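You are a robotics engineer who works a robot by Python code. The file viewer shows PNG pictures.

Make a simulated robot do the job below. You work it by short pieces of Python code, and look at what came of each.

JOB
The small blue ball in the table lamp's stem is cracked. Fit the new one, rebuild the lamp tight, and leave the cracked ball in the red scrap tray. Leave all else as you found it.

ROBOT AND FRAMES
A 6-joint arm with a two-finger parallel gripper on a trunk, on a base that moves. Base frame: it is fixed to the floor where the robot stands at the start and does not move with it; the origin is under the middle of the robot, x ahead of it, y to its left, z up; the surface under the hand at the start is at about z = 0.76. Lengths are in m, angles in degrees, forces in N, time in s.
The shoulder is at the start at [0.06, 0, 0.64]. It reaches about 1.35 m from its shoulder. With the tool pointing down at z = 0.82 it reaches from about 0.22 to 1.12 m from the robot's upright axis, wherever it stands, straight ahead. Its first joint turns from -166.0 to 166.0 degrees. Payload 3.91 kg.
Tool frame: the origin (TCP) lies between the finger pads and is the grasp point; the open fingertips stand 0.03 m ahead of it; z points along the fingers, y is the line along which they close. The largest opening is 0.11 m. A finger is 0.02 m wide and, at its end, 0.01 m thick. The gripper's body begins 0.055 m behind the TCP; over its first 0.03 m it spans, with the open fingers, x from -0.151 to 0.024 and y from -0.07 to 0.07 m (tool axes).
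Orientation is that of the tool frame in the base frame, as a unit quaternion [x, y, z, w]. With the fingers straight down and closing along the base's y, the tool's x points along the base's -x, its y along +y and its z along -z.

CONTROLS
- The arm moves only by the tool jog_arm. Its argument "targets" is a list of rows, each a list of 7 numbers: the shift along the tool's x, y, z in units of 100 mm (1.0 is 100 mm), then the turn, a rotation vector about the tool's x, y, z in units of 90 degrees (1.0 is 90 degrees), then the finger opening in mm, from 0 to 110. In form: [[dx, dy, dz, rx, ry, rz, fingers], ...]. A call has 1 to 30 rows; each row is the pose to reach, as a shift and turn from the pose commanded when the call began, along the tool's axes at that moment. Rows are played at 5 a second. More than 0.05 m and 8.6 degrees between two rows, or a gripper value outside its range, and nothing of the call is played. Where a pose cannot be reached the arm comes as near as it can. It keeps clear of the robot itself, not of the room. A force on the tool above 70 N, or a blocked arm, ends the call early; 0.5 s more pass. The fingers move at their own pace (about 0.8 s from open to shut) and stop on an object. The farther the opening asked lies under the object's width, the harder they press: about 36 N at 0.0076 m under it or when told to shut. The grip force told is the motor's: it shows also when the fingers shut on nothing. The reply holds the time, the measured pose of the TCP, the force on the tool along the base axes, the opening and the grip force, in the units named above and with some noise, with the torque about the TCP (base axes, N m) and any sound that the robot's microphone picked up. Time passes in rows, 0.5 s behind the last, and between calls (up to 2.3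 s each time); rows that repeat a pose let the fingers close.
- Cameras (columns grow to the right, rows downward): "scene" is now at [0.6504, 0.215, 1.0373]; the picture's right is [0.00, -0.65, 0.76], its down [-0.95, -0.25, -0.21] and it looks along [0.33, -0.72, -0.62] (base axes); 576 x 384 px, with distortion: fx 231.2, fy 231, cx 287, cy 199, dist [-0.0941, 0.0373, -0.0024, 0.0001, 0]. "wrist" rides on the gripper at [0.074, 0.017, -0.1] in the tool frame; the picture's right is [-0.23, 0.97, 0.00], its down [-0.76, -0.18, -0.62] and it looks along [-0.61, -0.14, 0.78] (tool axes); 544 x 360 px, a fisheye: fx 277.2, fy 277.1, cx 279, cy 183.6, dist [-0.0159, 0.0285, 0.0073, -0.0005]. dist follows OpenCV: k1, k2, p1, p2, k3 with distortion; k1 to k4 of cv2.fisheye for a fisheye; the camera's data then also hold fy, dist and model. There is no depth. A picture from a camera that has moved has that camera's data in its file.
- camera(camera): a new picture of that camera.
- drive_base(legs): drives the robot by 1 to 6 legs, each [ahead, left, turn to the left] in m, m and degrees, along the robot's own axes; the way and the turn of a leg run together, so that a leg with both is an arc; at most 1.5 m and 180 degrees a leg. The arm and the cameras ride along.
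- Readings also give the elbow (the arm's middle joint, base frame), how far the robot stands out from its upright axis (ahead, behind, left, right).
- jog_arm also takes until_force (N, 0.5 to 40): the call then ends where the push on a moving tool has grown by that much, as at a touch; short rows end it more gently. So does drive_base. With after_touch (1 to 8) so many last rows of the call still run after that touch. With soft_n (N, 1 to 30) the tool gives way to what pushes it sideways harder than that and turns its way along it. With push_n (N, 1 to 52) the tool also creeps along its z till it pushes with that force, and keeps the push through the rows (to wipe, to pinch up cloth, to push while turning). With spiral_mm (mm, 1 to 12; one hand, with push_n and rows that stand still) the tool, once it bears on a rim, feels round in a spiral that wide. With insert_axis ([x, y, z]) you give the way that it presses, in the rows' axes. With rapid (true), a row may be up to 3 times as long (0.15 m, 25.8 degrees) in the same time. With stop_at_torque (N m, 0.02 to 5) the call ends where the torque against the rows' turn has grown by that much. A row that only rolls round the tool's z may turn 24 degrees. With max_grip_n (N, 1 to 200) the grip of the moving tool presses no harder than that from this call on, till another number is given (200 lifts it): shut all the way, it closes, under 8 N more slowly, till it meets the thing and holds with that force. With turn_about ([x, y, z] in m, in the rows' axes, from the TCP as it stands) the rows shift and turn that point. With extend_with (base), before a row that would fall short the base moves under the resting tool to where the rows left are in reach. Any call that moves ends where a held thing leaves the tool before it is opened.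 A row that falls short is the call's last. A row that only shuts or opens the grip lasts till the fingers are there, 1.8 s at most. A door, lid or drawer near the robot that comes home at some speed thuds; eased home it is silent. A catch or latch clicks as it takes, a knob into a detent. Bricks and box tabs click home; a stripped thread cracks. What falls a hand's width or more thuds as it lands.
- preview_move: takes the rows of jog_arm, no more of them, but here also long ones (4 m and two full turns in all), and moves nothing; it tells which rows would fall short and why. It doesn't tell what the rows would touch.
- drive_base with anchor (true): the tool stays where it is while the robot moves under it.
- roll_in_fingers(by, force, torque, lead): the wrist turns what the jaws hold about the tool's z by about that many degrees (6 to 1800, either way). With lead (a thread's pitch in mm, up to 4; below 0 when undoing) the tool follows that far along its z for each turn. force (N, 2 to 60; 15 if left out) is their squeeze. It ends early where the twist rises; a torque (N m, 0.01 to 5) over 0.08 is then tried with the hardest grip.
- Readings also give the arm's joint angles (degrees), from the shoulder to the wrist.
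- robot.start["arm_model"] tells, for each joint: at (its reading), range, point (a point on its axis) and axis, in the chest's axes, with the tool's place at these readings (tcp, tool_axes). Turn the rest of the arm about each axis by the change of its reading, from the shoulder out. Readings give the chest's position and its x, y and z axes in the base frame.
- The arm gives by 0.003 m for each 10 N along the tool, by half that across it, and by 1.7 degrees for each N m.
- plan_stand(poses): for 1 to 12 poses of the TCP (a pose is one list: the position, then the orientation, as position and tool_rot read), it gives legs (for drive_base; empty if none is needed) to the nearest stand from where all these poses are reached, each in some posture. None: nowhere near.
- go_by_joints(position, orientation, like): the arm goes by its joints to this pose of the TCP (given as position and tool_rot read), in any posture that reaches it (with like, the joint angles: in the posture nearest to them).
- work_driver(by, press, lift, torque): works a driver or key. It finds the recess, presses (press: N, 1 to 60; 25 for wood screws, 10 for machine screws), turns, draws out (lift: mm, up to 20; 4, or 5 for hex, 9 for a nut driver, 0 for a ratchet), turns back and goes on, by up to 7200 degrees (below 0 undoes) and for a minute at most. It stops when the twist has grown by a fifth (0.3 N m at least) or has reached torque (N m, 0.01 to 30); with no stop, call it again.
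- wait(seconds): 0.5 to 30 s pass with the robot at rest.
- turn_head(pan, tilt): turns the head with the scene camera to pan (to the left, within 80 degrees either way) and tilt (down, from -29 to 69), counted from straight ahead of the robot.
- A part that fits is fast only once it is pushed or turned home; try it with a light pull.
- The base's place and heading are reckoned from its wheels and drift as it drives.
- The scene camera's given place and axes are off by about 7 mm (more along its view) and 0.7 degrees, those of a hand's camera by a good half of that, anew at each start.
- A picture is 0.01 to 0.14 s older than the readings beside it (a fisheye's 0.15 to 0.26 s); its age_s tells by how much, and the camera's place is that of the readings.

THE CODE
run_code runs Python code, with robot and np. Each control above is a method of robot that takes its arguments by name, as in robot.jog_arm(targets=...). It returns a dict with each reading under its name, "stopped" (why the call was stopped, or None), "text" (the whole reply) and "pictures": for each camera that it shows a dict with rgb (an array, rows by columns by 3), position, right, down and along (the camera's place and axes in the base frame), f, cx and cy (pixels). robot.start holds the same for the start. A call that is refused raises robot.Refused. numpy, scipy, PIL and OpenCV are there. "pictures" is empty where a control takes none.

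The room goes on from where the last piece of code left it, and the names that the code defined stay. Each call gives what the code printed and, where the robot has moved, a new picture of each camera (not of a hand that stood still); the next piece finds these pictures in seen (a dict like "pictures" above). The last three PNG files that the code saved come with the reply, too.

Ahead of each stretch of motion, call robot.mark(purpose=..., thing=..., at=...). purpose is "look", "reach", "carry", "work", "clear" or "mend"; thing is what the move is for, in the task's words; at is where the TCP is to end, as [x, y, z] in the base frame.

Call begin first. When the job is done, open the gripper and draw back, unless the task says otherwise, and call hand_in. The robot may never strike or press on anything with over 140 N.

Request:
begin()

```text
The code runs in /workdir/runs/start0.
t: 0.0
position: [0.5109, 0.2799, 0.9632]
tool_rot: [0.0, 1.0, 0.0, 0.0]
force: [0.4, 0.6, -0.1]
wrist_torque: [-0.03, 0.03, -0.01]
gripper_width: 0.11
gripper_force: 0.1
joint angles: [-31.9, -6.3, 0.0, 107.9, 0.0, 78.3, 31.9]
elbow: [0.0437, -0.0098, 1.2311]
robot x, y, heading: [0.0036, 0.0029, -0.1]
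stands out: [0.662, 0.305, 0.349, 0.305]
chest position: [0.0603, -0.0, 0.639]
chest axes: [[1.0, 0.0, -0.0023], [0.0, 1.0, -0.0008], [0.0023, 0.0008, 1.0]]
head pan, tilt: [-49.4, -19.1]
at 0 s; pictures: scene, wrist
```

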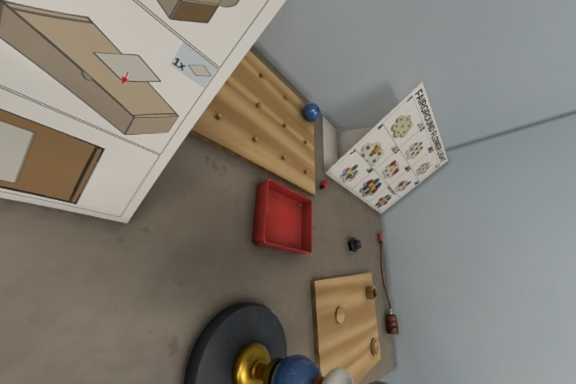

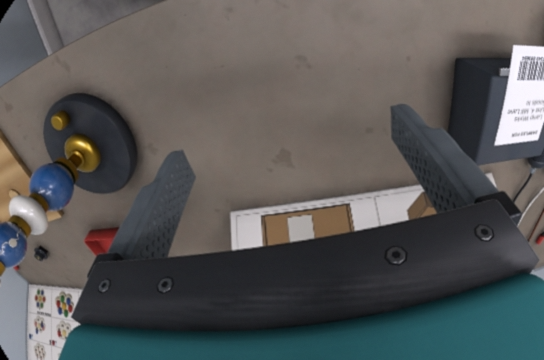

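```python
import numpy as np, cv2
from PIL import Image
s=robot.start
for k,v in s.items():
    if k not in('pictures',): print(k,':',v)
for k,p in s['pictures'].items():
    print(k,{a:b for a,b in p.items() if a!='rgb'})
def sv(p,name,sc=2,crop=None):
    im=p['rgb']
    if crop: im=im[crop[1]:crop[3],crop[0]:crop[2]]
    im=cv2.resize(im,None,fx=sc,fy=sc,interpolation=cv2.INTER_CUBIC)
    Image.fromarray(im).save(name)
sv(s['pictures']['scene'],'a.png',2.5); sv(s['pictures']['wrist'],'b.png',2.5)
print([m for m in dir(robot) if not m.startswith('_')])
```

```text
stopped : None
text : t: 0.0
position: [0.5109, 0.2799, 0.9632]
tool_rot: [0.0, 1.0, 0.0, 0.0]
force: [0.4, 0.6, -0.1]
wrist_torque: [-0.03, 0.03, -0.01]
gripper_width: 0.11
gripper_force: 0.1
joint angles: [-31.9, -6.3, 0.0, 107.9, 0.0, 78.3, 31.9]
elbow: [0.0437, -0.0098, 1.2311]
robot x, y, heading: [0.0036, 0.0029, -0.1]
stands out: [0.662, 0.305, 0.349, 0.305]
chest position: [0.0603, -0.0, 0.639]
chest axes: [[1.0, 0.0, -0.0023], [0.0, 1.0, -0.0008], [0.0023, 0.0008, 1.0]]
head pan, tilt: [-49.4, -19.1]
t : 0.0
position : [0.5109, 0.2799, 0.9632]
tool_rot : [0.0, 1.0, 0.0, 0.0]
force : [0.4, 0.6, -0.1]
wrist_torque : [-0.03, 0.03, -0.01]
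gripper_width : 0.11
gripper_force : 0.1
joint angles : [-31.9, -6.3, 0.0, 107.9, 0.0, 78.3, 31.9]
elbow : [0.0437, -0.0098, 1.2311]
robot x, y, heading : [0.0036, 0.0029, -0.1]
stands out : [0.662, 0.305, 0.349, 0.305]
chest position : [0.0603, -0.0, 0.639]
chest axes : [[1.0, 0.0, -0.0023], [0.0, 1.0, -0.0008], [0.0023, 0.0008, 1.0]]
head pan, tilt : [-49.4, -19.1]
arm_model : {'at': [-31.9, -6.26, 0.0, 107.87, -0.03, 78.3, 31.9], 'range': [[-164.0, 164.0], [-84.0, 118.0], [0.0, 0.0], [2.0, 147.0], [-164.0, 164.0], [-115.0, 115.0], [-172.0, 172.0]], 'point': [[-0.0011, -0.0004, -0.1493], [-0.0015, -0.0005, 0.0007], [-0.0183, -0.0109, 0.1774], [-0.0186, -0.0109, 0.5949], [0.1349, 0.0847, 0.6054], [0.4445, 0.2773, 0.5313], [0.4447, 0.2774, 0.4613]], 'axis': [[0.0023, 0.0008, -1.0], [-0.5284, 0.849, -0.0005], [0.0, 0.0, 0.0], [-0.5284, 0.849, -0.0005], [0.832, 0.5178, -0.1991], [-0.5285, 0.8489, -0.001], [0.0037, 0.0011, -1.0]], 'slides': [False, False, False, False, False, False, False], 'tcp': [0.4452, 0.2776, 0.3263], 'tool_axes': [[-1.0, -0.0001, -0.0037], [-0.0001, 1.0, 0.0011], [0.0037, 0.0011, -1.0]]}
scene {'position': array([0.6504, 0.215 , 1.0373]), 'right': array([ 7.000e-04, -6.507e-01,  7.593e-01]), 'down': array([-0.9452, -0.2483, -0.2119]), 'along': array([ 0.3265, -0.7175, -0.6153]), 'f': 231.2, 'cx': 287.0, 'cy': 199.0, 'fy': 231.0, 'dist': array([-0.0941,  0.0373, -0.0024,  0.0001,  0.    ]), 'model': 'radial', 'age_s': 0.035}
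wrist {'position': array([0.4366, 0.2982, 1.0624]), 'right': array([ 0.2278,  0.9737, -0.0019]), 'down': array([ 0.7626, -0.1772,  0.6221]), 'along': array([ 0.6054, -0.1432, -0.783 ]), 'f': 277.2, 'cx': 279.0, 'cy': 183.6, 'fy': 277.1, 'dist': array([-0.0159,  0.0285,  0.0073, -0.0005]), 'model': 'fisheye', 'age_s': 0.257}
['Refused', 'start']
at 0 s; pictures: a.png, b.png
```

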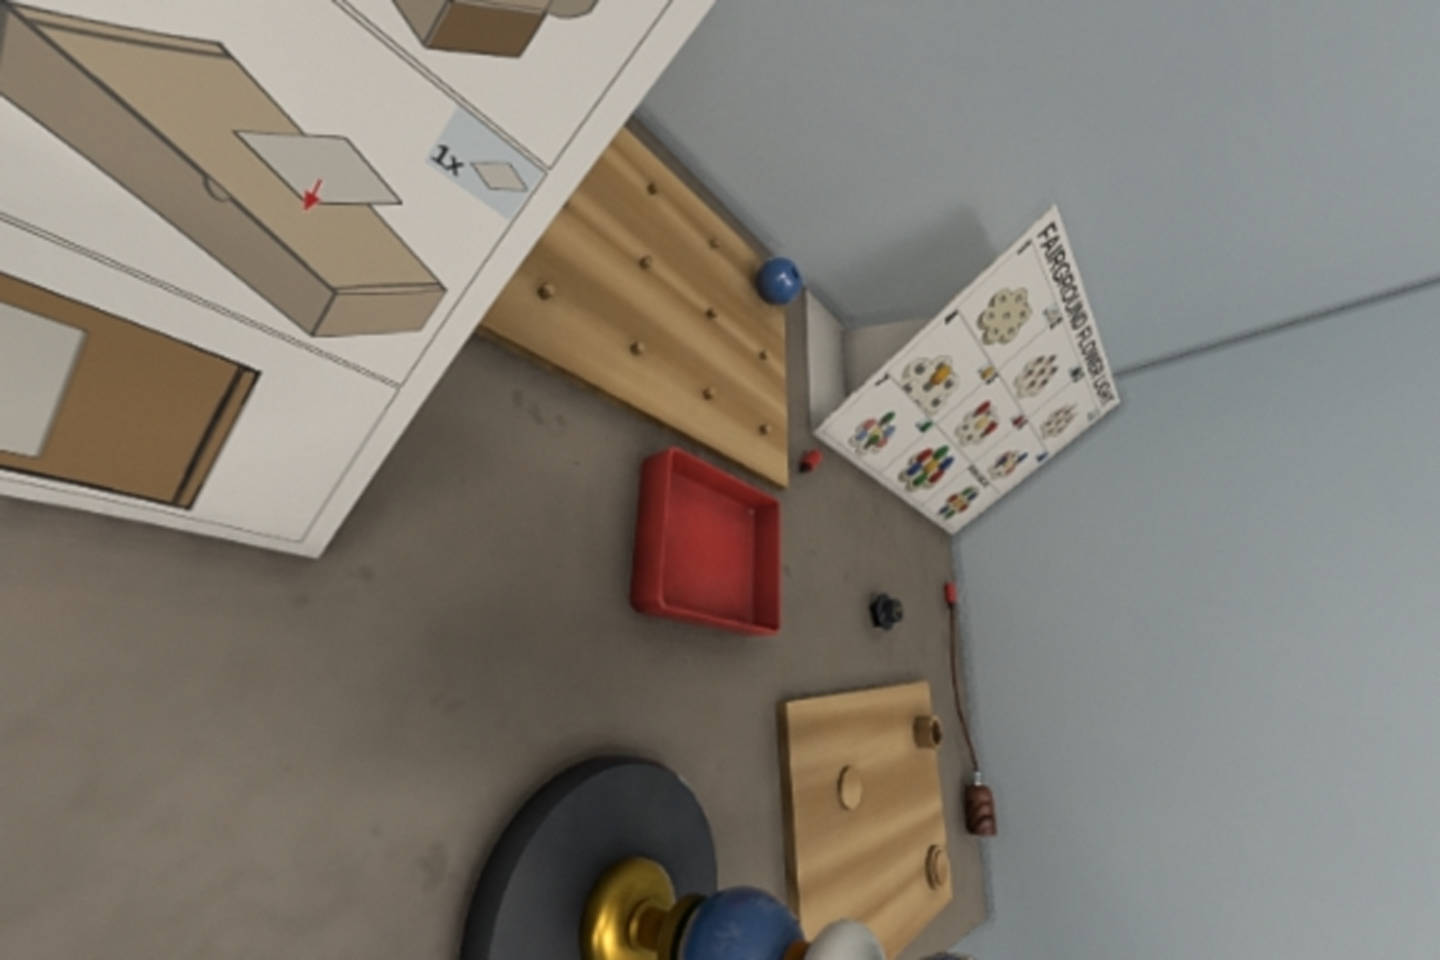

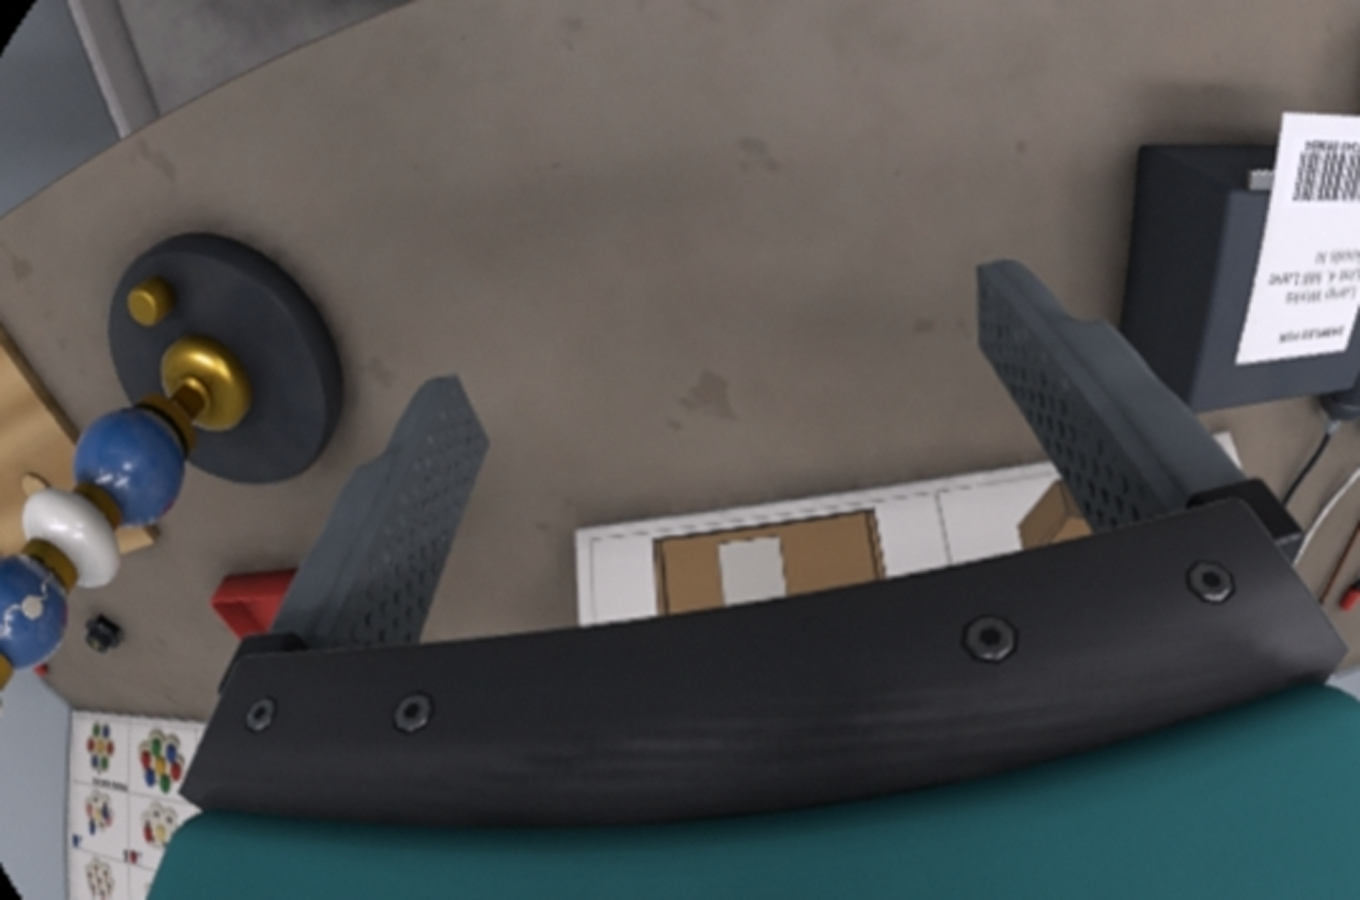

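```python
from scipy.spatial.transform import Rotation as R
def ray(p,u,v):
    K=np.array([[p['f'],0,p['cx']],[0,p.get('fy',p['f']),p['cy']],[0,0,1.]])
    pt=np.array([[[u,v]]],float)
    if p.get('model')=='fisheye':
        xd=(u-p['cx'])/p['f']; yd=(v-p['cy'])/p['fy']; td=np.hypot(xd,yd); k=p['dist']; t=td
        for _ in range(30):
            f=t*(1+k[0]*t**2+k[1]*t**4+k[2]*t**6+k[3]*t**8)-td
            df=1+3*k[0]*t**2+5*k[1]*t**4+7*k[2]*t**6+9*k[3]*t**8
            t-=f/df
        c=np.array([np.sin(t)*xd/max(td,1e-9),np.sin(t)*yd/max(td,1e-9),np.cos(t)])
    else:
        x,y=cv2.undistortPointsIter(pt,K,np.array(p['dist']),None,None,(3,100,1e-9))[0,0]
        c=np.array([x,y,1.]); c/=np.linalg.norm(c)
    d=c[0]*np.array(p['right'])+c[1]*np.array(p['down'])+c[2]*np.array(p['along'])
    return np.array(p['position']),d/np.linalg.norm(d)
def proj(p,X):
    X=np.atleast_2d(X)-p['position']
    c=np.stack([X@p['right'],X@p['down'],X@p['along']],1)
    if p.get('model')=='fisheye':
        r=np.hypot(c[:,0],c[:,1]); t=np.arctan2(r,c[:,2]); k=p['dist']
        td=t*(1+k[0]*t**2+k[1]*t**4+k[2]*t**6+k[3]*t**8)
        return np.stack([p['cx']+p['f']*td*c[:,0]/r,p['cy']+p['fy']*td*c[:,1]/r],1)
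    x=c[:,0]/c[:,2];y=c[:,1]/c[:,2];k1,k2,p1,p2,k3=p['dist'];r2=x*x+y*y;g=1+k1*r2+k2*r2**2+k3*r2**3
    return np.stack([p['cx']+p['f']*(x*g+2*p1*x*y+p2*(r2+2*x*x)),p['cy']+p['fy']*(y*g+p1*(r2+2*y*y)+2*p2*x*y)],1)
def onz(p,u,v,z):
    o,d=ray(p,u,v); return o+d*(z-o[2])/d[2]
def tri(obs):
    A=np.zeros((3,3));b=np.zeros(3);L=[]
    for p,u,v in obs:
        o,d=ray(p,u,v);M=np.eye(3)-np.outer(d,d);A+=M;b+=M@o;L.append((o,M))
    X=np.linalg.solve(A,b)
    return X,[round(float(np.linalg.norm(M@(X-o))),4) for o,M in L]
np.set_printoptions(precision=4,suppress=True)
S0=s['pictures']['scene'];W0=s['pictures']['wrist']
print('big blue',tri([(S0,296,380),(W0,52,186)]))
print('black thing',tri([(S0,354,244),(W0,41,253)]))
print('card corner',tri([(S0,128,222),(W0,230,212)]))
print('base',onz(W0,90,143,.78))
print('tray',onz(S0,284,217,.77),'ball',onz(S0,311,112,.80))
```

```text
big blue (array([ 0.5377, -0.0205,  0.8512]), [0.0018, 0.0018])
black thing (array([ 0.7356, -0.3729,  0.7756]), [0.0047, 0.0047])
card corner (array([0.704 , 0.1544, 0.7635]), [0.0038, 0.0038])
base [0.5268 0.0098 0.78  ]
tray [ 0.7557 -0.0884  0.77  ] ball [ 1.0086 -0.1457  0.8   ]
at 0 s; pictures: none, as the robot has not moved
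```

```python
robot.mark(purpose="look",thing="table lamp",at=[0.5109,0.2799,0.9632])
r=robot.turn_head(pan=-72,tilt=22)
print(r['text'])
print(r['pictures'].keys())
p=robot.camera(camera='scene')['pictures']['scene']; S1=p
print({a:b for a,b in p.items() if a!='rgb'})
sv(p,'a.png',2.5)
```

```text
t: 1.5
position: [0.5109, 0.2796, 0.963]
tool_rot: [0.0, 1.0, -0.001, -0.001]
force: [0.2, 0.0, -0.3]
wrist_torque: [-0.02, -0.01, -0.02]
gripper_width: 0.11
gripper_force: 0.1
joint angles: [-31.9, -6.2, 0.0, 107.9, 0.0, 78.3, 31.9]
elbow: [0.0437, -0.0098, 1.2311]
robot x, y, heading: [0.0036, 0.0029, -0.1]
stands out: [0.625, 0.305, 0.349, 0.305]
chest position: [0.0603, -0.0, 0.639]
chest axes: [[1.0, 0.0, -0.0023], [0.0, 1.0, -0.0008], [0.0023, 0.0008, 1.0]]
head pan, tilt: [-72.0, 21.9]
dict_keys([])
{'position': array([0.5813, 0.1835, 1.0613]), 'right': array([ 0.0017, -0.307 ,  0.9517]), 'down': array([-0.9275,  0.3553,  0.1162]), 'along': array([-0.3738, -0.8829, -0.2841]), 'f': 231.2, 'cx': 287.0, 'cy': 199.0, 'fy': 231.0, 'dist': array([-0.0941,  0.0373, -0.0024,  0.0001,  0.    ]), 'model': 'radial', 'age_s': 0.044}
at 1 s; pictures: scene, wrist, a.png
```

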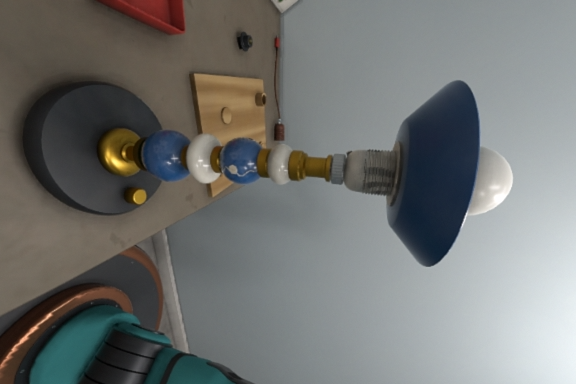

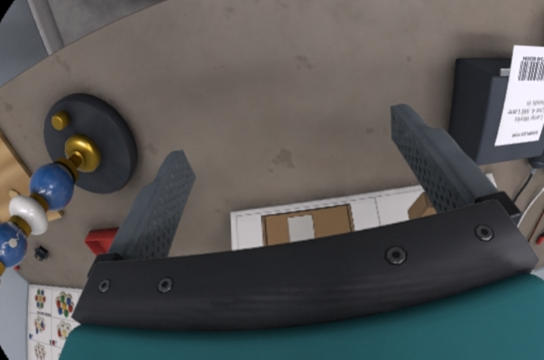

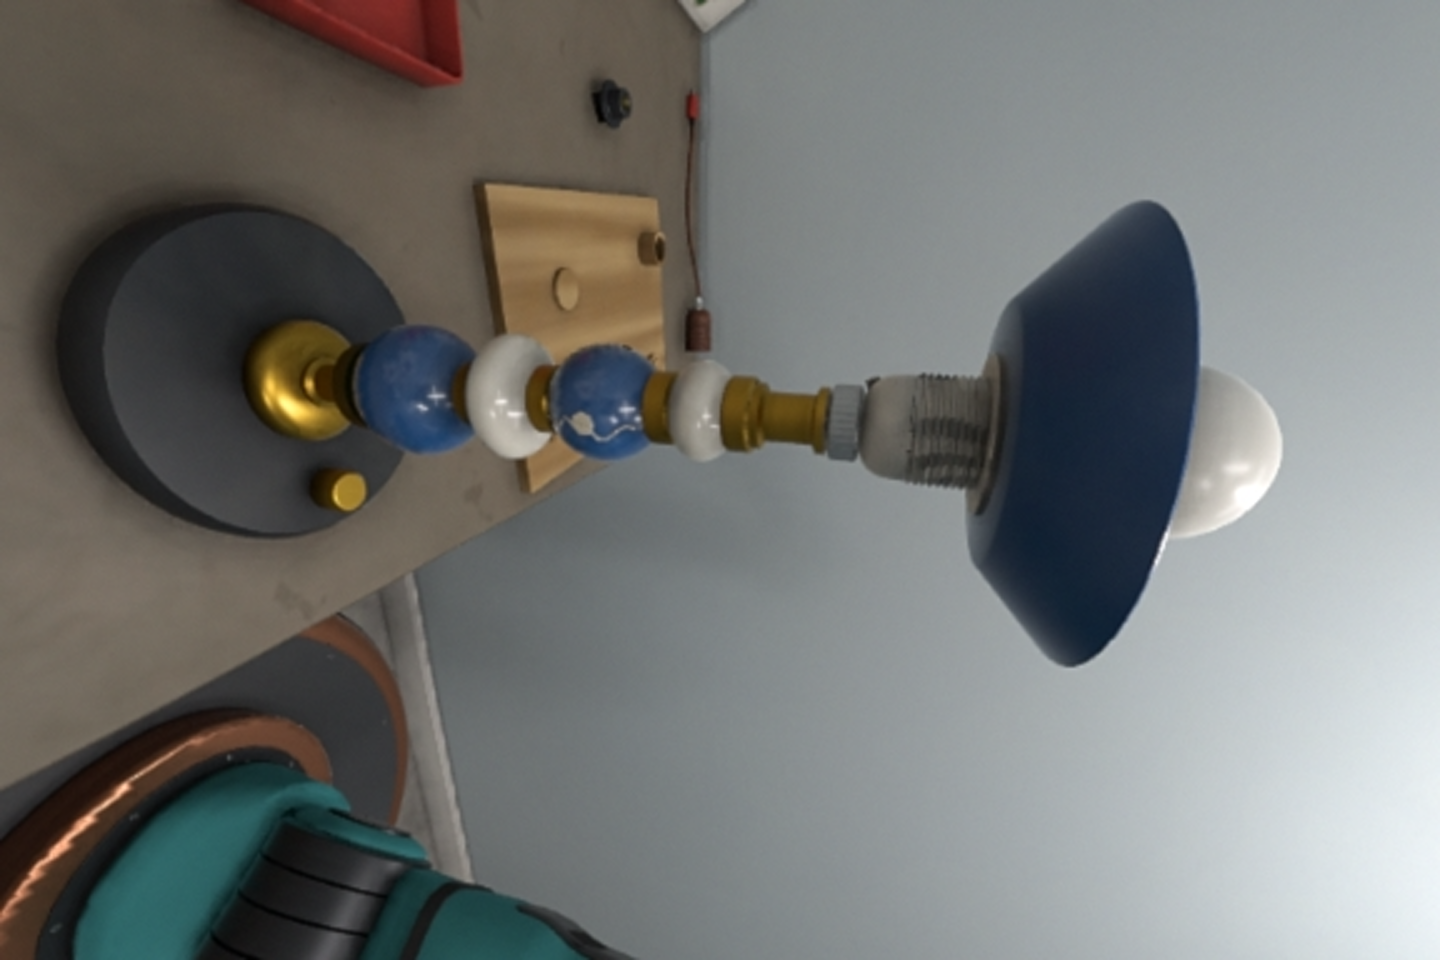

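```python
def shot(cam,n=4):
    ps=[robot.camera(camera=cam)['pictures'][cam] for _ in range(n)]
    p=dict(ps[-1]); p['rgb']=np.mean([q['rgb'].astype(float) for q in ps],0).round().astype(np.uint8); return p
def view(p,target,w,h,res,name=None,up=(0,0,1),gam=1.0,ticks=None):
    # virtual orthoplane through target facing camera; res m/px
    target=np.array(target,float); a=target-p['position']; a/=np.linalg.norm(a)
    up=np.array(up,float); rt=np.cross(a,up); rt/=np.linalg.norm(rt)
    if abs(up[2])>0.99: dn=-up
    else: dn=np.cross(a,rt)
    W=int(w/res);H=int(h/res)
    uu,vv=np.meshgrid((np.arange(W)-W/2)*res,(np.arange(H)-H/2)*res)
    X=target+uu[...,None]*rt+vv[...,None]*dn
    q=proj(p,X.reshape(-1,3)).reshape(H,W,2).astype(np.float32)
    im=cv2.remap(p['rgb'],q[...,0],q[...,1],cv2.INTER_CUBIC)
    if gam!=1: im=(255*(im/255.)**gam).astype(np.uint8)
    if ticks:
        z0=target[2]-h/2
        for z in np.arange(np.ceil(z0/ticks)*ticks,target[2]+h/2,ticks):
            y=int(H/2-(z-target[2])/res); cv2.line(im,(0,y),(25,y),(255,255,0),1); cv2.putText(im,'%.3f'%z,(28,y+4),0,0.4,(255,255,0),1)
        for x in np.arange(-np.floor(w/2/ticks)*ticks,w/2,ticks):
            xx=int(W/2+x/res); cv2.line(im,(xx,0),(xx,12 if abs(x)>1e-6 else 30),(255,255,0),1)
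    if name: Image.fromarray(im).save(name)
    return im
S1=shot('scene',6); W1=shot('wrist',6)
print('big blue',tri([(S1,167,155),(W0,52,186)]),tri([(S1,167,155),(S0,296,380)]))
print('white',tri([(S1,204,158.5),(W0,28,215)]))
print('button',tri([(S1,139,196),(W0,57.5,121.5)]))
print('chip',tri([(S1,232.5,169.5),(W0,13,243)]))
view(S1,[0.535,-0.01,0.88],0.2,0.24,0.0002,'a.png',ticks=0.01,gam=0.8)
view(S1,[0.535,-0.01,1.05],0.2,0.24,0.0002,'b.png',ticks=0.01,gam=0.8);
```

```text
big blue (array([ 0.5337, -0.0106,  0.8603]), [0.0005, 0.0005]) (array([ 0.5271, -0.04  ,  0.8321]), [0.0012, 0.0012])
white (array([ 0.533 , -0.008 ,  0.9124]), [0.0005, 0.0005])
button (array([ 0.4762, -0.0147,  0.7928]), [0.002, 0.002])
chip (array([0.5308, 0.0142, 0.9575]), [0.0, 0.0])
at 1 s; pictures: a.png, b.png
```

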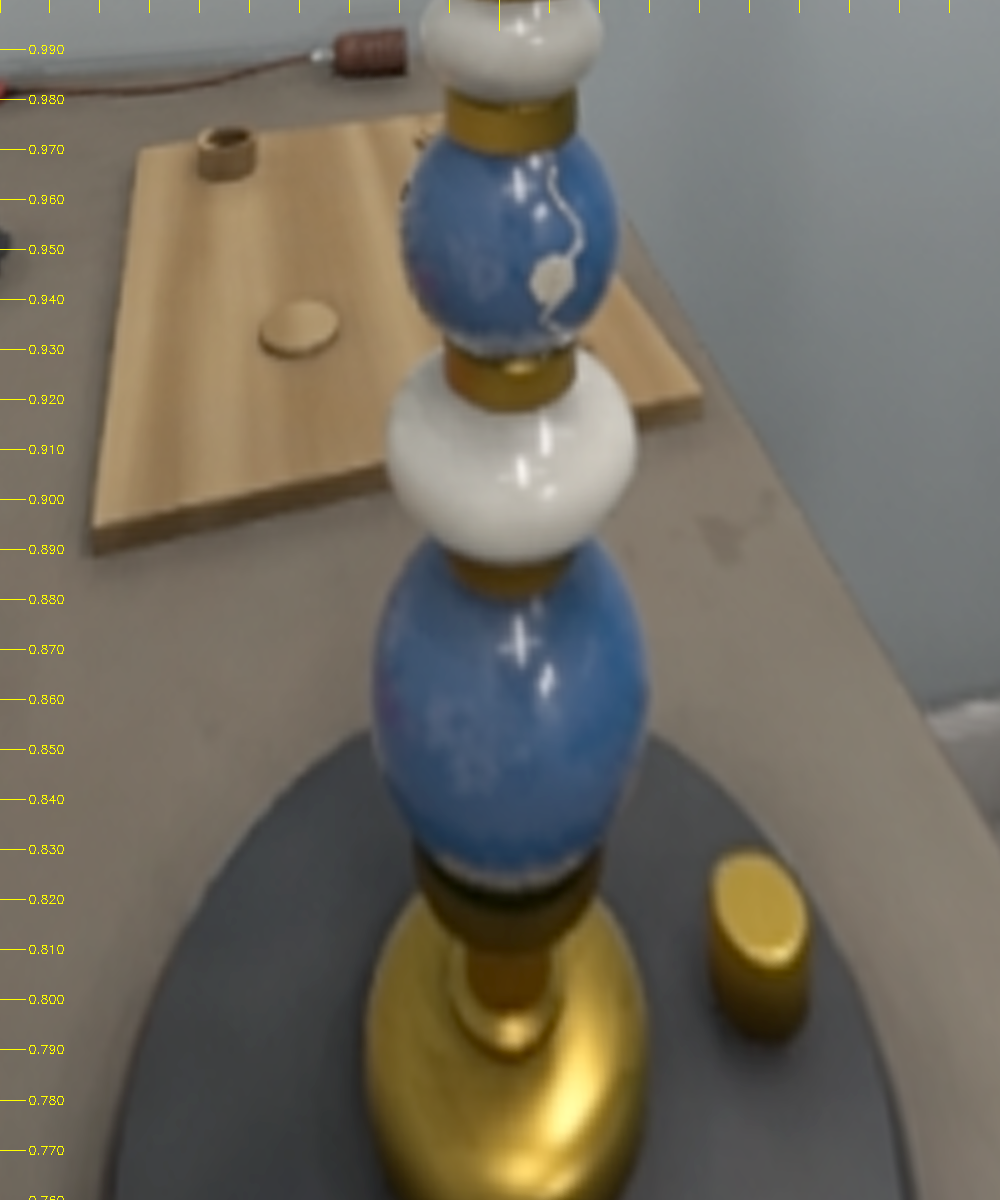

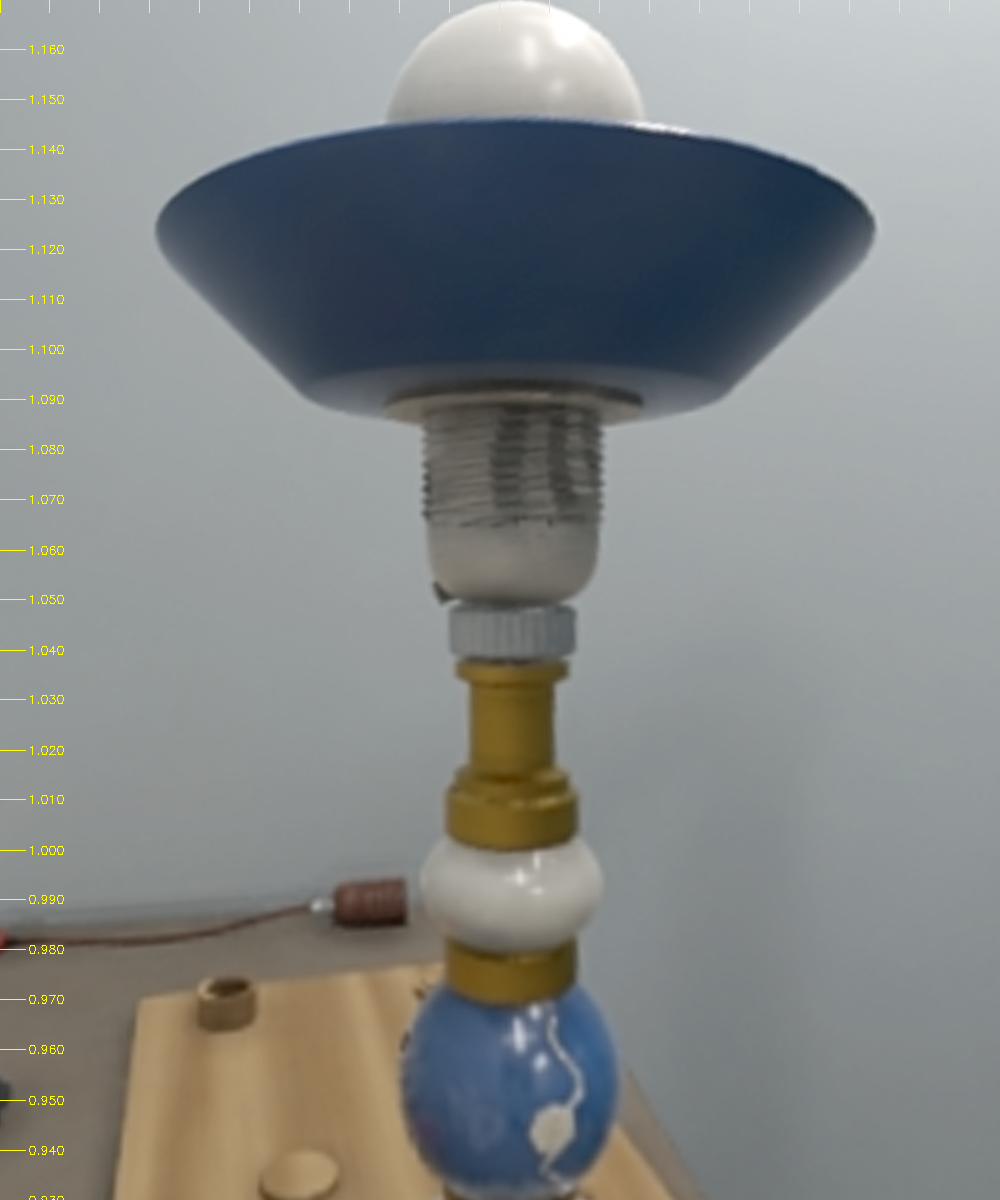

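```python
def topview(p,c,w,h,res,z,name=None,grid=0.05):
    # x up, y left
    H=int(h/res);W=int(w/res)
    uu,vv=np.meshgrid((np.arange(W)-W/2)*res,(np.arange(H)-H/2)*res)
    X=np.stack([c[0]-vv,c[1]-uu,np.full_like(uu,z)],-1)
    q=proj(p,X.reshape(-1,3)).reshape(H,W,2).astype(np.float32)
    a=(X-p['position'])@p['along']/np.linalg.norm(X-p['position'],axis=-1)
    q[a<0.35]=-10
    im=cv2.remap(p['rgb'],q[...,0],q[...,1],cv2.INTER_CUBIC)
    if grid:
        for x in np.arange(np.ceil((c[0]-h/2)/grid)*grid,c[0]+h/2,grid):
            y=int(H/2-(x-c[0])/res); cv2.line(im,(0,y),(20,y),(255,255,0),1); cv2.putText(im,'%.3f'%x,(22,y+4),0,0.4,(255,255,0),1)
        for y in np.arange(np.ceil((c[1]-w/2)/grid)*grid,c[1]+w/2,grid):
            x=int(W/2-(y-c[1])/res); cv2.line(im,(x,0),(x,15),(255,255,0),1); cv2.putText(im,'%.2f'%y,(x-18,28),0,0.4,(255,255,0),1)
    if name: Image.fromarray(im).save(name)
    return im
topview(S0,[0.75,-0.1],1.1,0.9,0.0008,0.77,'a.png')
view(S0,[0.92,-0.08,0.78],0.4,0.25,0.0003,'b.png',up=(0,0.0,0.98))
view(S0,[0.58,-0.36,0.78],0.4,0.25,0.0003,'c.png',up=(0,0.0,0.98));
```

```text
at 1 s; pictures: a.png, b.png, c.png
```

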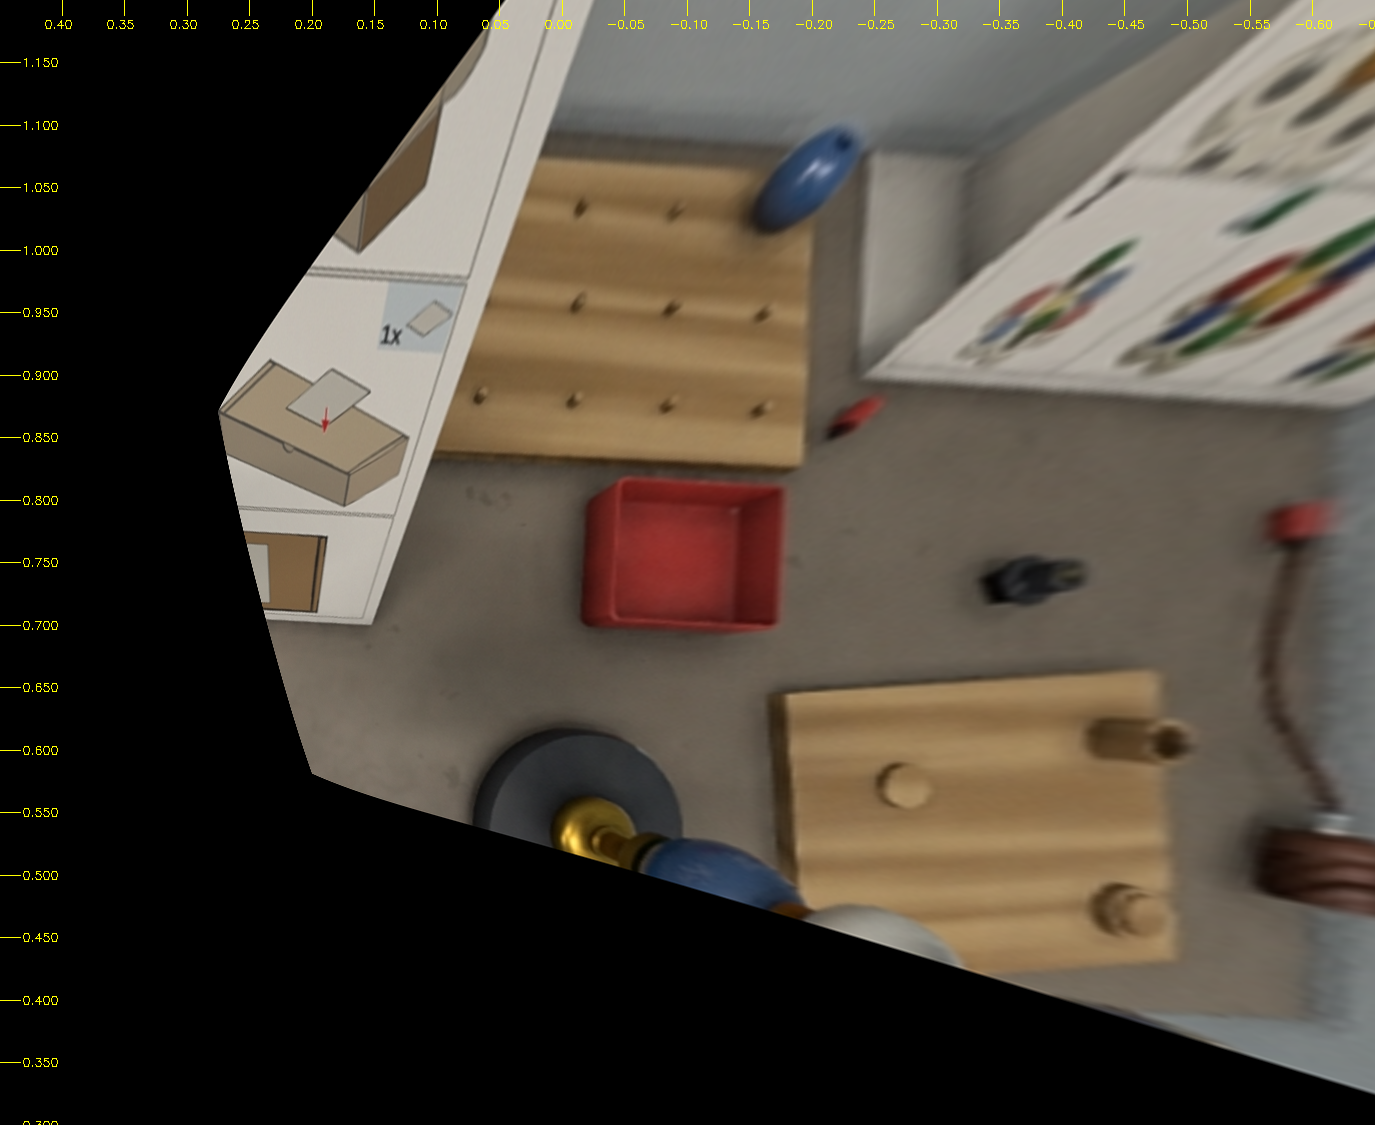

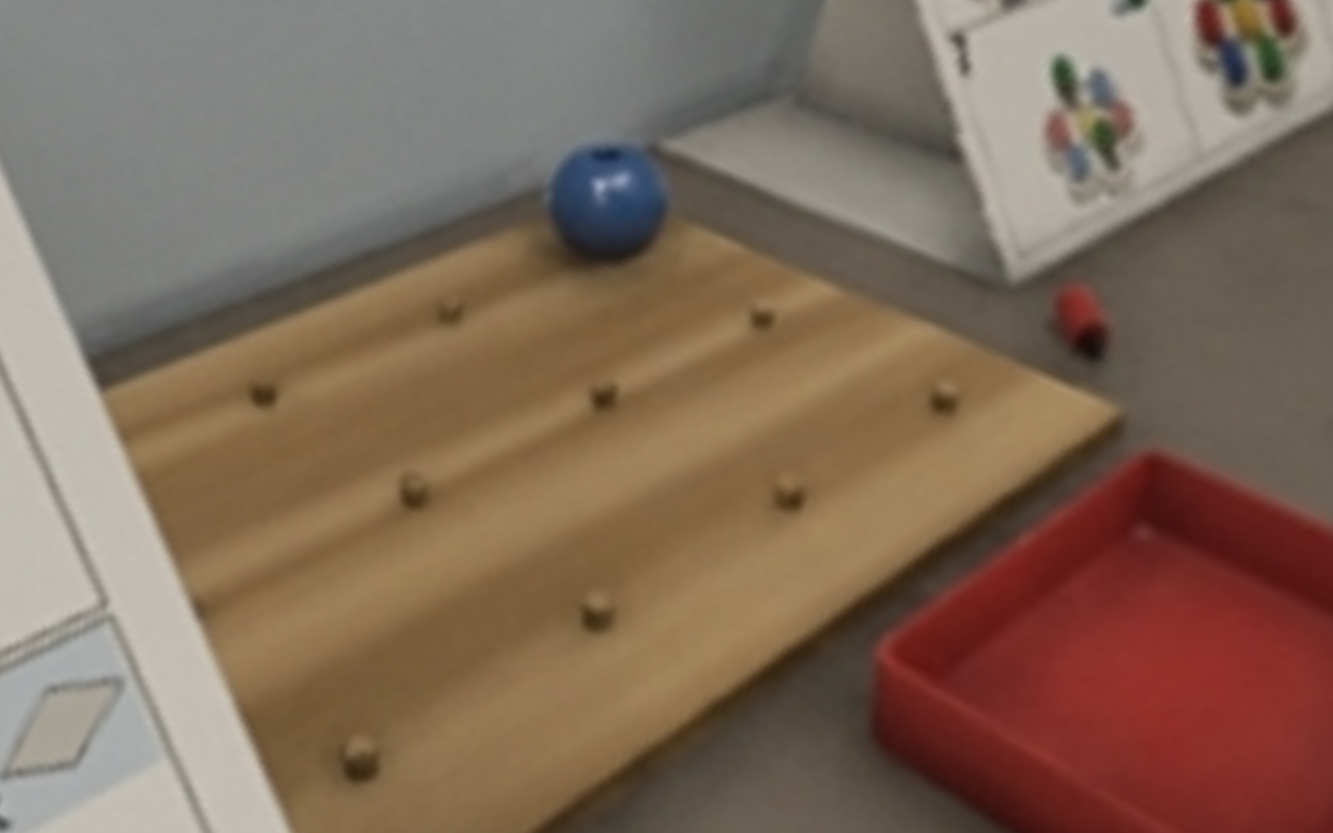

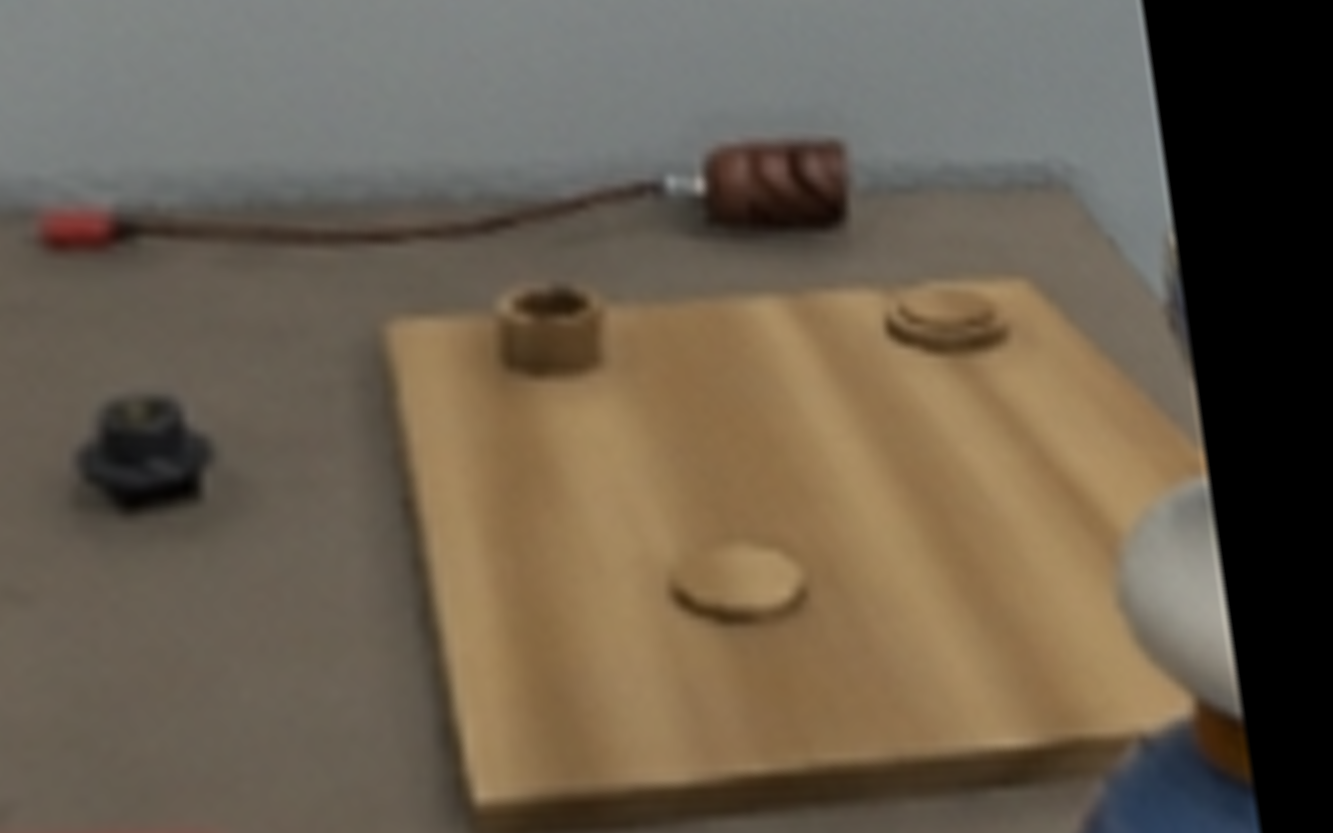

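```python
from scipy.spatial.transform import Slerp
from scipy.interpolate import CubicSpline, PchipInterpolator
R0=R.from_quat([0,1,0,0])
def ori(yaw=0,tilt=0):
    # yaw about base z (ccw from above); tilt: fingers swing from down toward the heading
    return R.from_euler('z',yaw,degrees=True)*R.from_euler('y',-tilt,degrees=True)*R0
st={'p':np.array([0.5109,0.2798,0.9631]),'R':R0,'g':110.,'last':None}
def brief(r):
    e=(R.from_quat(r['tool_rot'])*R0.inv()).as_euler('ZYX',degrees=True)
    print('t',r['t'],'pos',r['position'],'ypr',np.round(e,1),'F',r['force'],'T',r['wrist_torque'],'w',r['gripper_width'],'gf',r['gripper_force'],'j',r['joint angles'],'stop:',r['stopped'])
    known=('t:','position','tool_rot','force:','wrist_torque','gripper_','joint angles','elbow','robot x','stands out','chest','head pan')
    for l in r['text'].split('\n'):
        if l and not l.startswith(known): print('   >>',l)
def sync(r):
    st['p']=np.array(r['position']);st['R']=R.from_quat(r['tool_rot']);st['last']=r
def rows_of(poses):
    out=[]
    for p,Q,g in poses:
        out.append(list(st['R'].inv().apply(np.array(p)-st['p'])*10)+list((st['R'].inv()*Q).as_rotvec(degrees=True)/90)+[float(g)])
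    return [[float(x) for x in r] for r in out]
def play(poses,show=True,**kw):
    for i in range(0,len(poses),30):
        ch=poses[i:i+30]
        r=robot.jog_arm(targets=rows_of(ch),**kw); st['last']=r
        if r['stopped']:
            sync(r); break
        st['p']=np.array(ch[-1][0]);st['R']=ch[-1][1];st['g']=ch[-1][2]
    if show: brief(r)
    return r
def path(wps,v=0.04,w=7.5,blend=0.04,acc=0.012,vend=None):
    # wps: list of (pos,Rot or None,grip or None); rounded corners, eased ends
    P=[st['p']];Q=[st['R']];G=[st['g']]
    for p,q,g in wps:
        P.append(np.array(p,float));Q.append(Q[-1] if q is None else q);G.append(G[-1] if g is None else g)
    P=np.array(P)
    L=[max(np.linalg.norm(P[i+1]-P[i]),np.degrees((Q[i].inv()*Q[i+1]).magnitude())/w*v,1e-5) for i in range(len(P)-1)]
    S=np.r_[0,np.cumsum(L)]
    def pos(s):
        for i in range(1,len(P)-1):
            b=min(blend,L[i-1]*0.5,L[i]*0.5)
            if abs(s-S[i])<b:
                t=(s-S[i]+b)/(2*b);A=P[i]+(P[i-1]-P[i])*b/L[i-1];B=P[i]+(P[i+1]-P[i])*b/L[i]
                return (1-t)**2*A+2*t*(1-t)*P[i]+t*t*B
        return np.array([np.interp(s,S,P[:,k]) for k in range(3)])
    sl=Slerp(S,R.concatenate(Q))
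    n=1
    while True:
        sp=np.array([min(v,acc*(k+1),acc*(n-k)*0.8) for k in range(n)])
        if sp.sum()>=S[-1]: break
        n+=1
    ss=np.minimum(np.cumsum(sp)*S[-1]/sp.sum(),S[-1])
    return [(pos(x),sl(x),float(np.interp(x,S,G))) for x in ss]
def go(wps,**kw):
    pk={k:kw.pop(k) for k in list(kw) if k in('v','w','blend','acc')}
    return play(path(wps,**pk),**kw)
DB=[]
def grab(tag,n=4,cams=('scene','wrist')):
    out={}
    for c in cams:
        rs=[robot.camera(camera=c) for _ in range(n)]
        ps=[r['pictures'][c] for r in rs]
        p=dict(ps[-1]); p['rgb']=np.mean([q['rgb'].astype(float) for q in ps],0).round().astype(np.uint8)
        for k in('position','right','down','along'): p[k]=np.mean([q[k] for q in ps],0)
        p['cam']=c;p['tag']=tag
        if 'position' in rs[-1]:
            p['tp']=np.mean([r['position'] for r in rs],0);p['tR']=R.from_quat([r['tool_rot'] for r in rs]).mean();p['head']=rs[-1].get('head pan, tilt');p['w']=rs[-1].get('gripper_width')
        else:
            l=st['last'];p['tp']=np.array(l['position']);p['tR']=R.from_quat(l['tool_rot']);p['head']=l.get('head pan, tilt');p['w']=l.get('gripper_width')
        DB.append(p);out[c]=p
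    return out
st['last']=r
print(robot.camera(camera='wrist').keys())
g0=grab('start')
robot.mark(purpose="reach",thing="bulb",at=[0.533,-0.01,1.15])
r=go([([0.515,0.24,1.15],None,None),([0.525,0.14,1.24],None,None)],blend=0.08)
gA=grab('A')
print({a:b for a,b in gA['scene'].items() if a!='rgb'})
```

```text
dict_keys(['stopped', 'text', 'taken', 'pictures'])
t 4.6 pos [0.5249, 0.1375, 1.2397] ypr [-0.   0.1 -0.1] F [-0.9, 0.3, 0.1] T [-0.02, 0.03, 0.0] w 0.11 gf 0.0 j [-16.7, -7.0, 0.0, 79.0, 0.0, 108.0, 16.7] stop: None
   >> joints allow a turn about the tool's z of: [130.0, -160.0]
{'position': array([0.5948, 0.0427, 1.3391]), 'right': array([ 0.0019, -0.3072,  0.9516]), 'down': array([-0.9274,  0.3554,  0.1166]), 'along': array([-0.3741, -0.8828, -0.2843]), 'f': 231.2, 'cx': 287.0, 'cy': 199.0, 'fy': 231.0, 'dist': array([-0.0941,  0.0373, -0.0024,  0.0001,  0.    ]), 'model': 'radial', 'age_s': 0.032, 'cam': 'scene', 'tag': 'A', 'tp': array([0.5249, 0.1375, 1.2397]), 'tR': Rotation.from_matrix(array([[-1.   , -0.   , -0.002],
                            [ 0.   ,  1.   , -0.002],
                            [ 0.002, -0.002, -1.   ]])), 'head': [-72.1, 21.9], 'w': 0.11}
at 5 s; pictures: scene, wrist
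```

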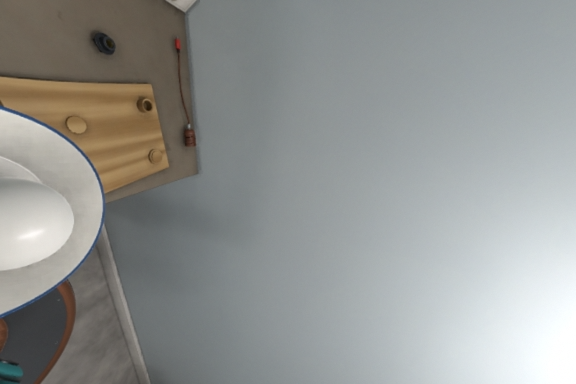

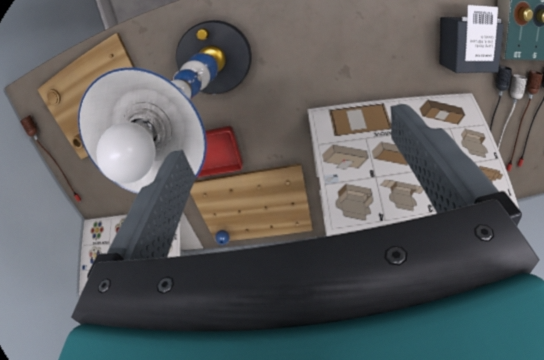

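```python
robot.mark(purpose="look",thing="inside of the shade",at=[0.525,0.14,1.24])
r=robot.turn_head(pan=-30,tilt=0); st['last']=r
gA2=grab('A2',6,cams=('scene',))
sv(gA2['scene'],'a.png',2.5)
view(gA['wrist'],[0.533,-0.01,1.11],0.2,0.2,0.0002,'b.png',up=(0,0,0.98));
```

```text
at 6 s; pictures: scene, wrist, a.png, b.png
```

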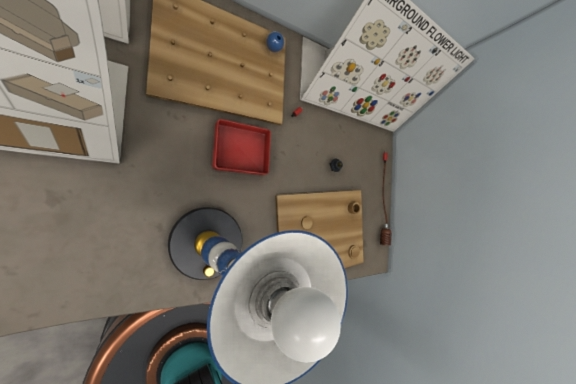

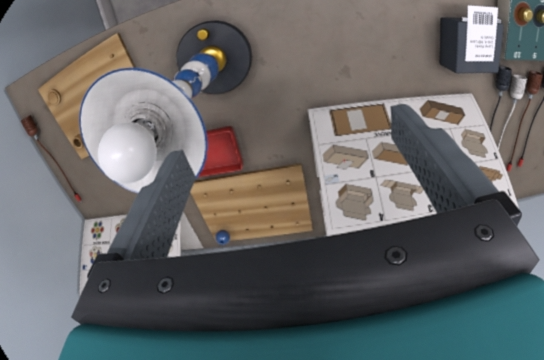

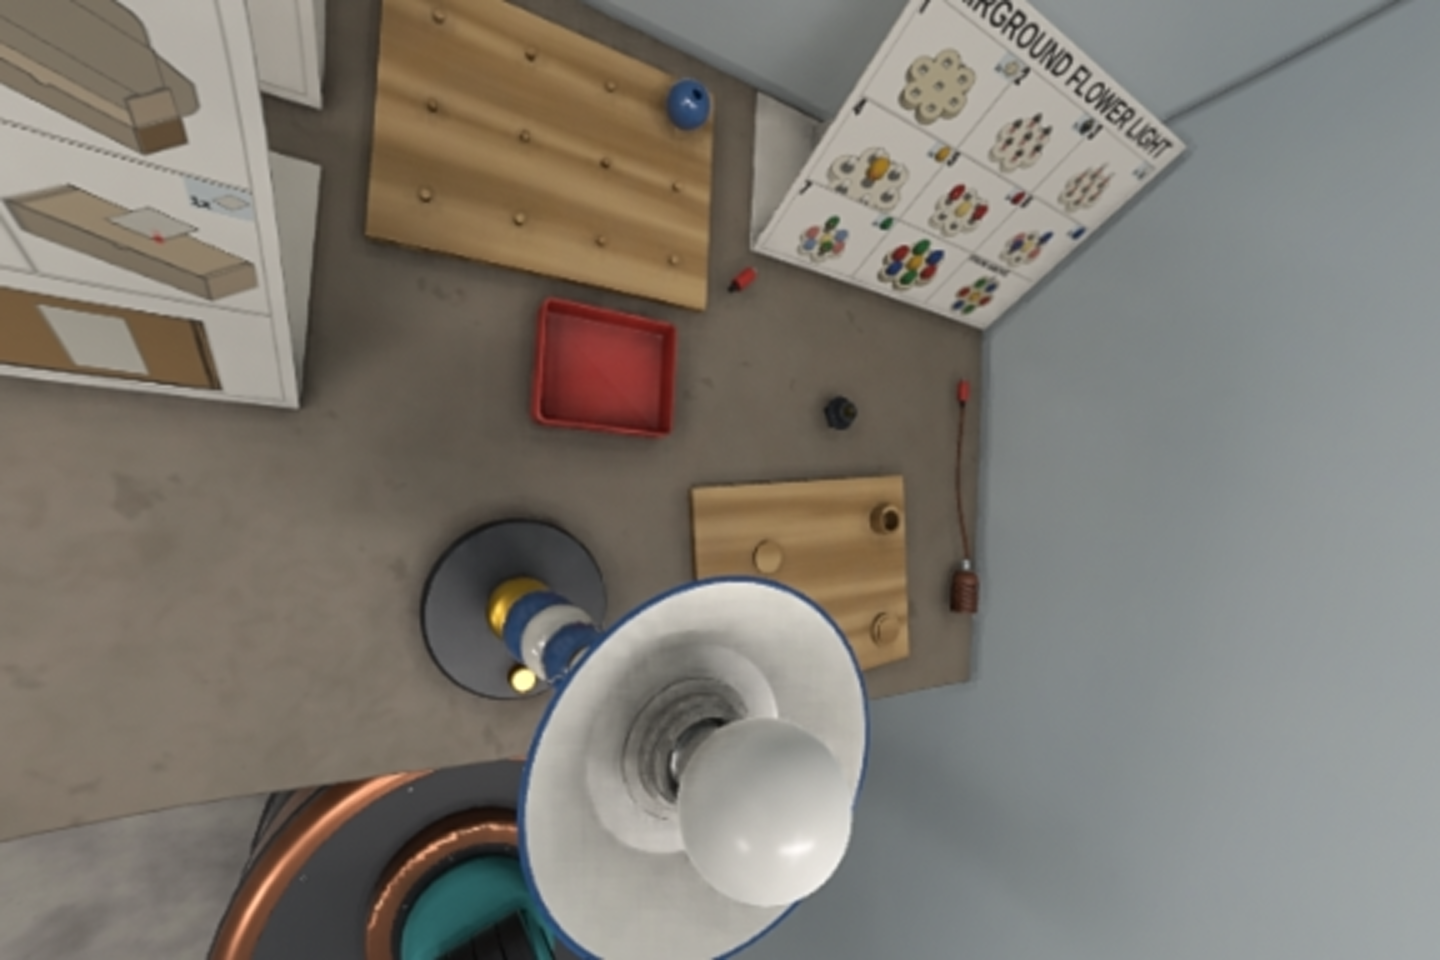

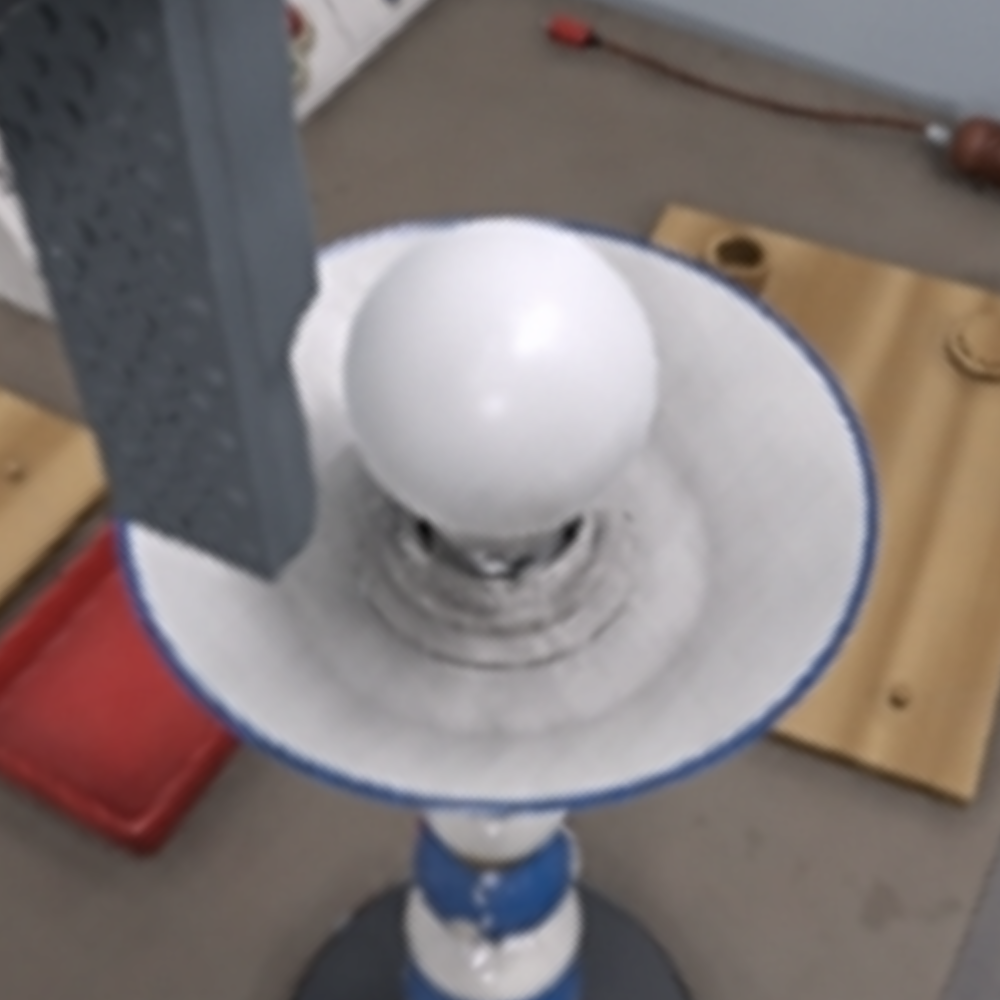

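```python
print('bulb',tri([(gA2['scene'],306,325),(gA['wrist'],126,152)]))
robot.mark(purpose="reach",thing="bulb",at=[0.533,-0.01,1.15])
r=go([([0.533,-0.008,1.225],ori(-90),85)])
gB=grab('B',6)
sv(gB['scene'],'a.png',2.5);sv(gB['wrist'],'b.png',2.5)
```

```text
bulb (array([ 0.5342, -0.0115,  1.1423]), [0.0, 0.0])
t 9.9 pos [0.5305, -0.0094, 1.2262] ypr [-90.    0.2   0. ] F [0.3, -0.4, -0.4] T [-0.01, -0.02, -0.01] w 0.0852 gf 0.0 j [1.2, -8.6, 0.0, 82.1, 0.1, 106.4, 88.9] stop: None
   >> joints allow a turn about the tool's z of: [60.0, -240.0]
at 10 s; pictures: scene, wrist, a.png, b.png
```

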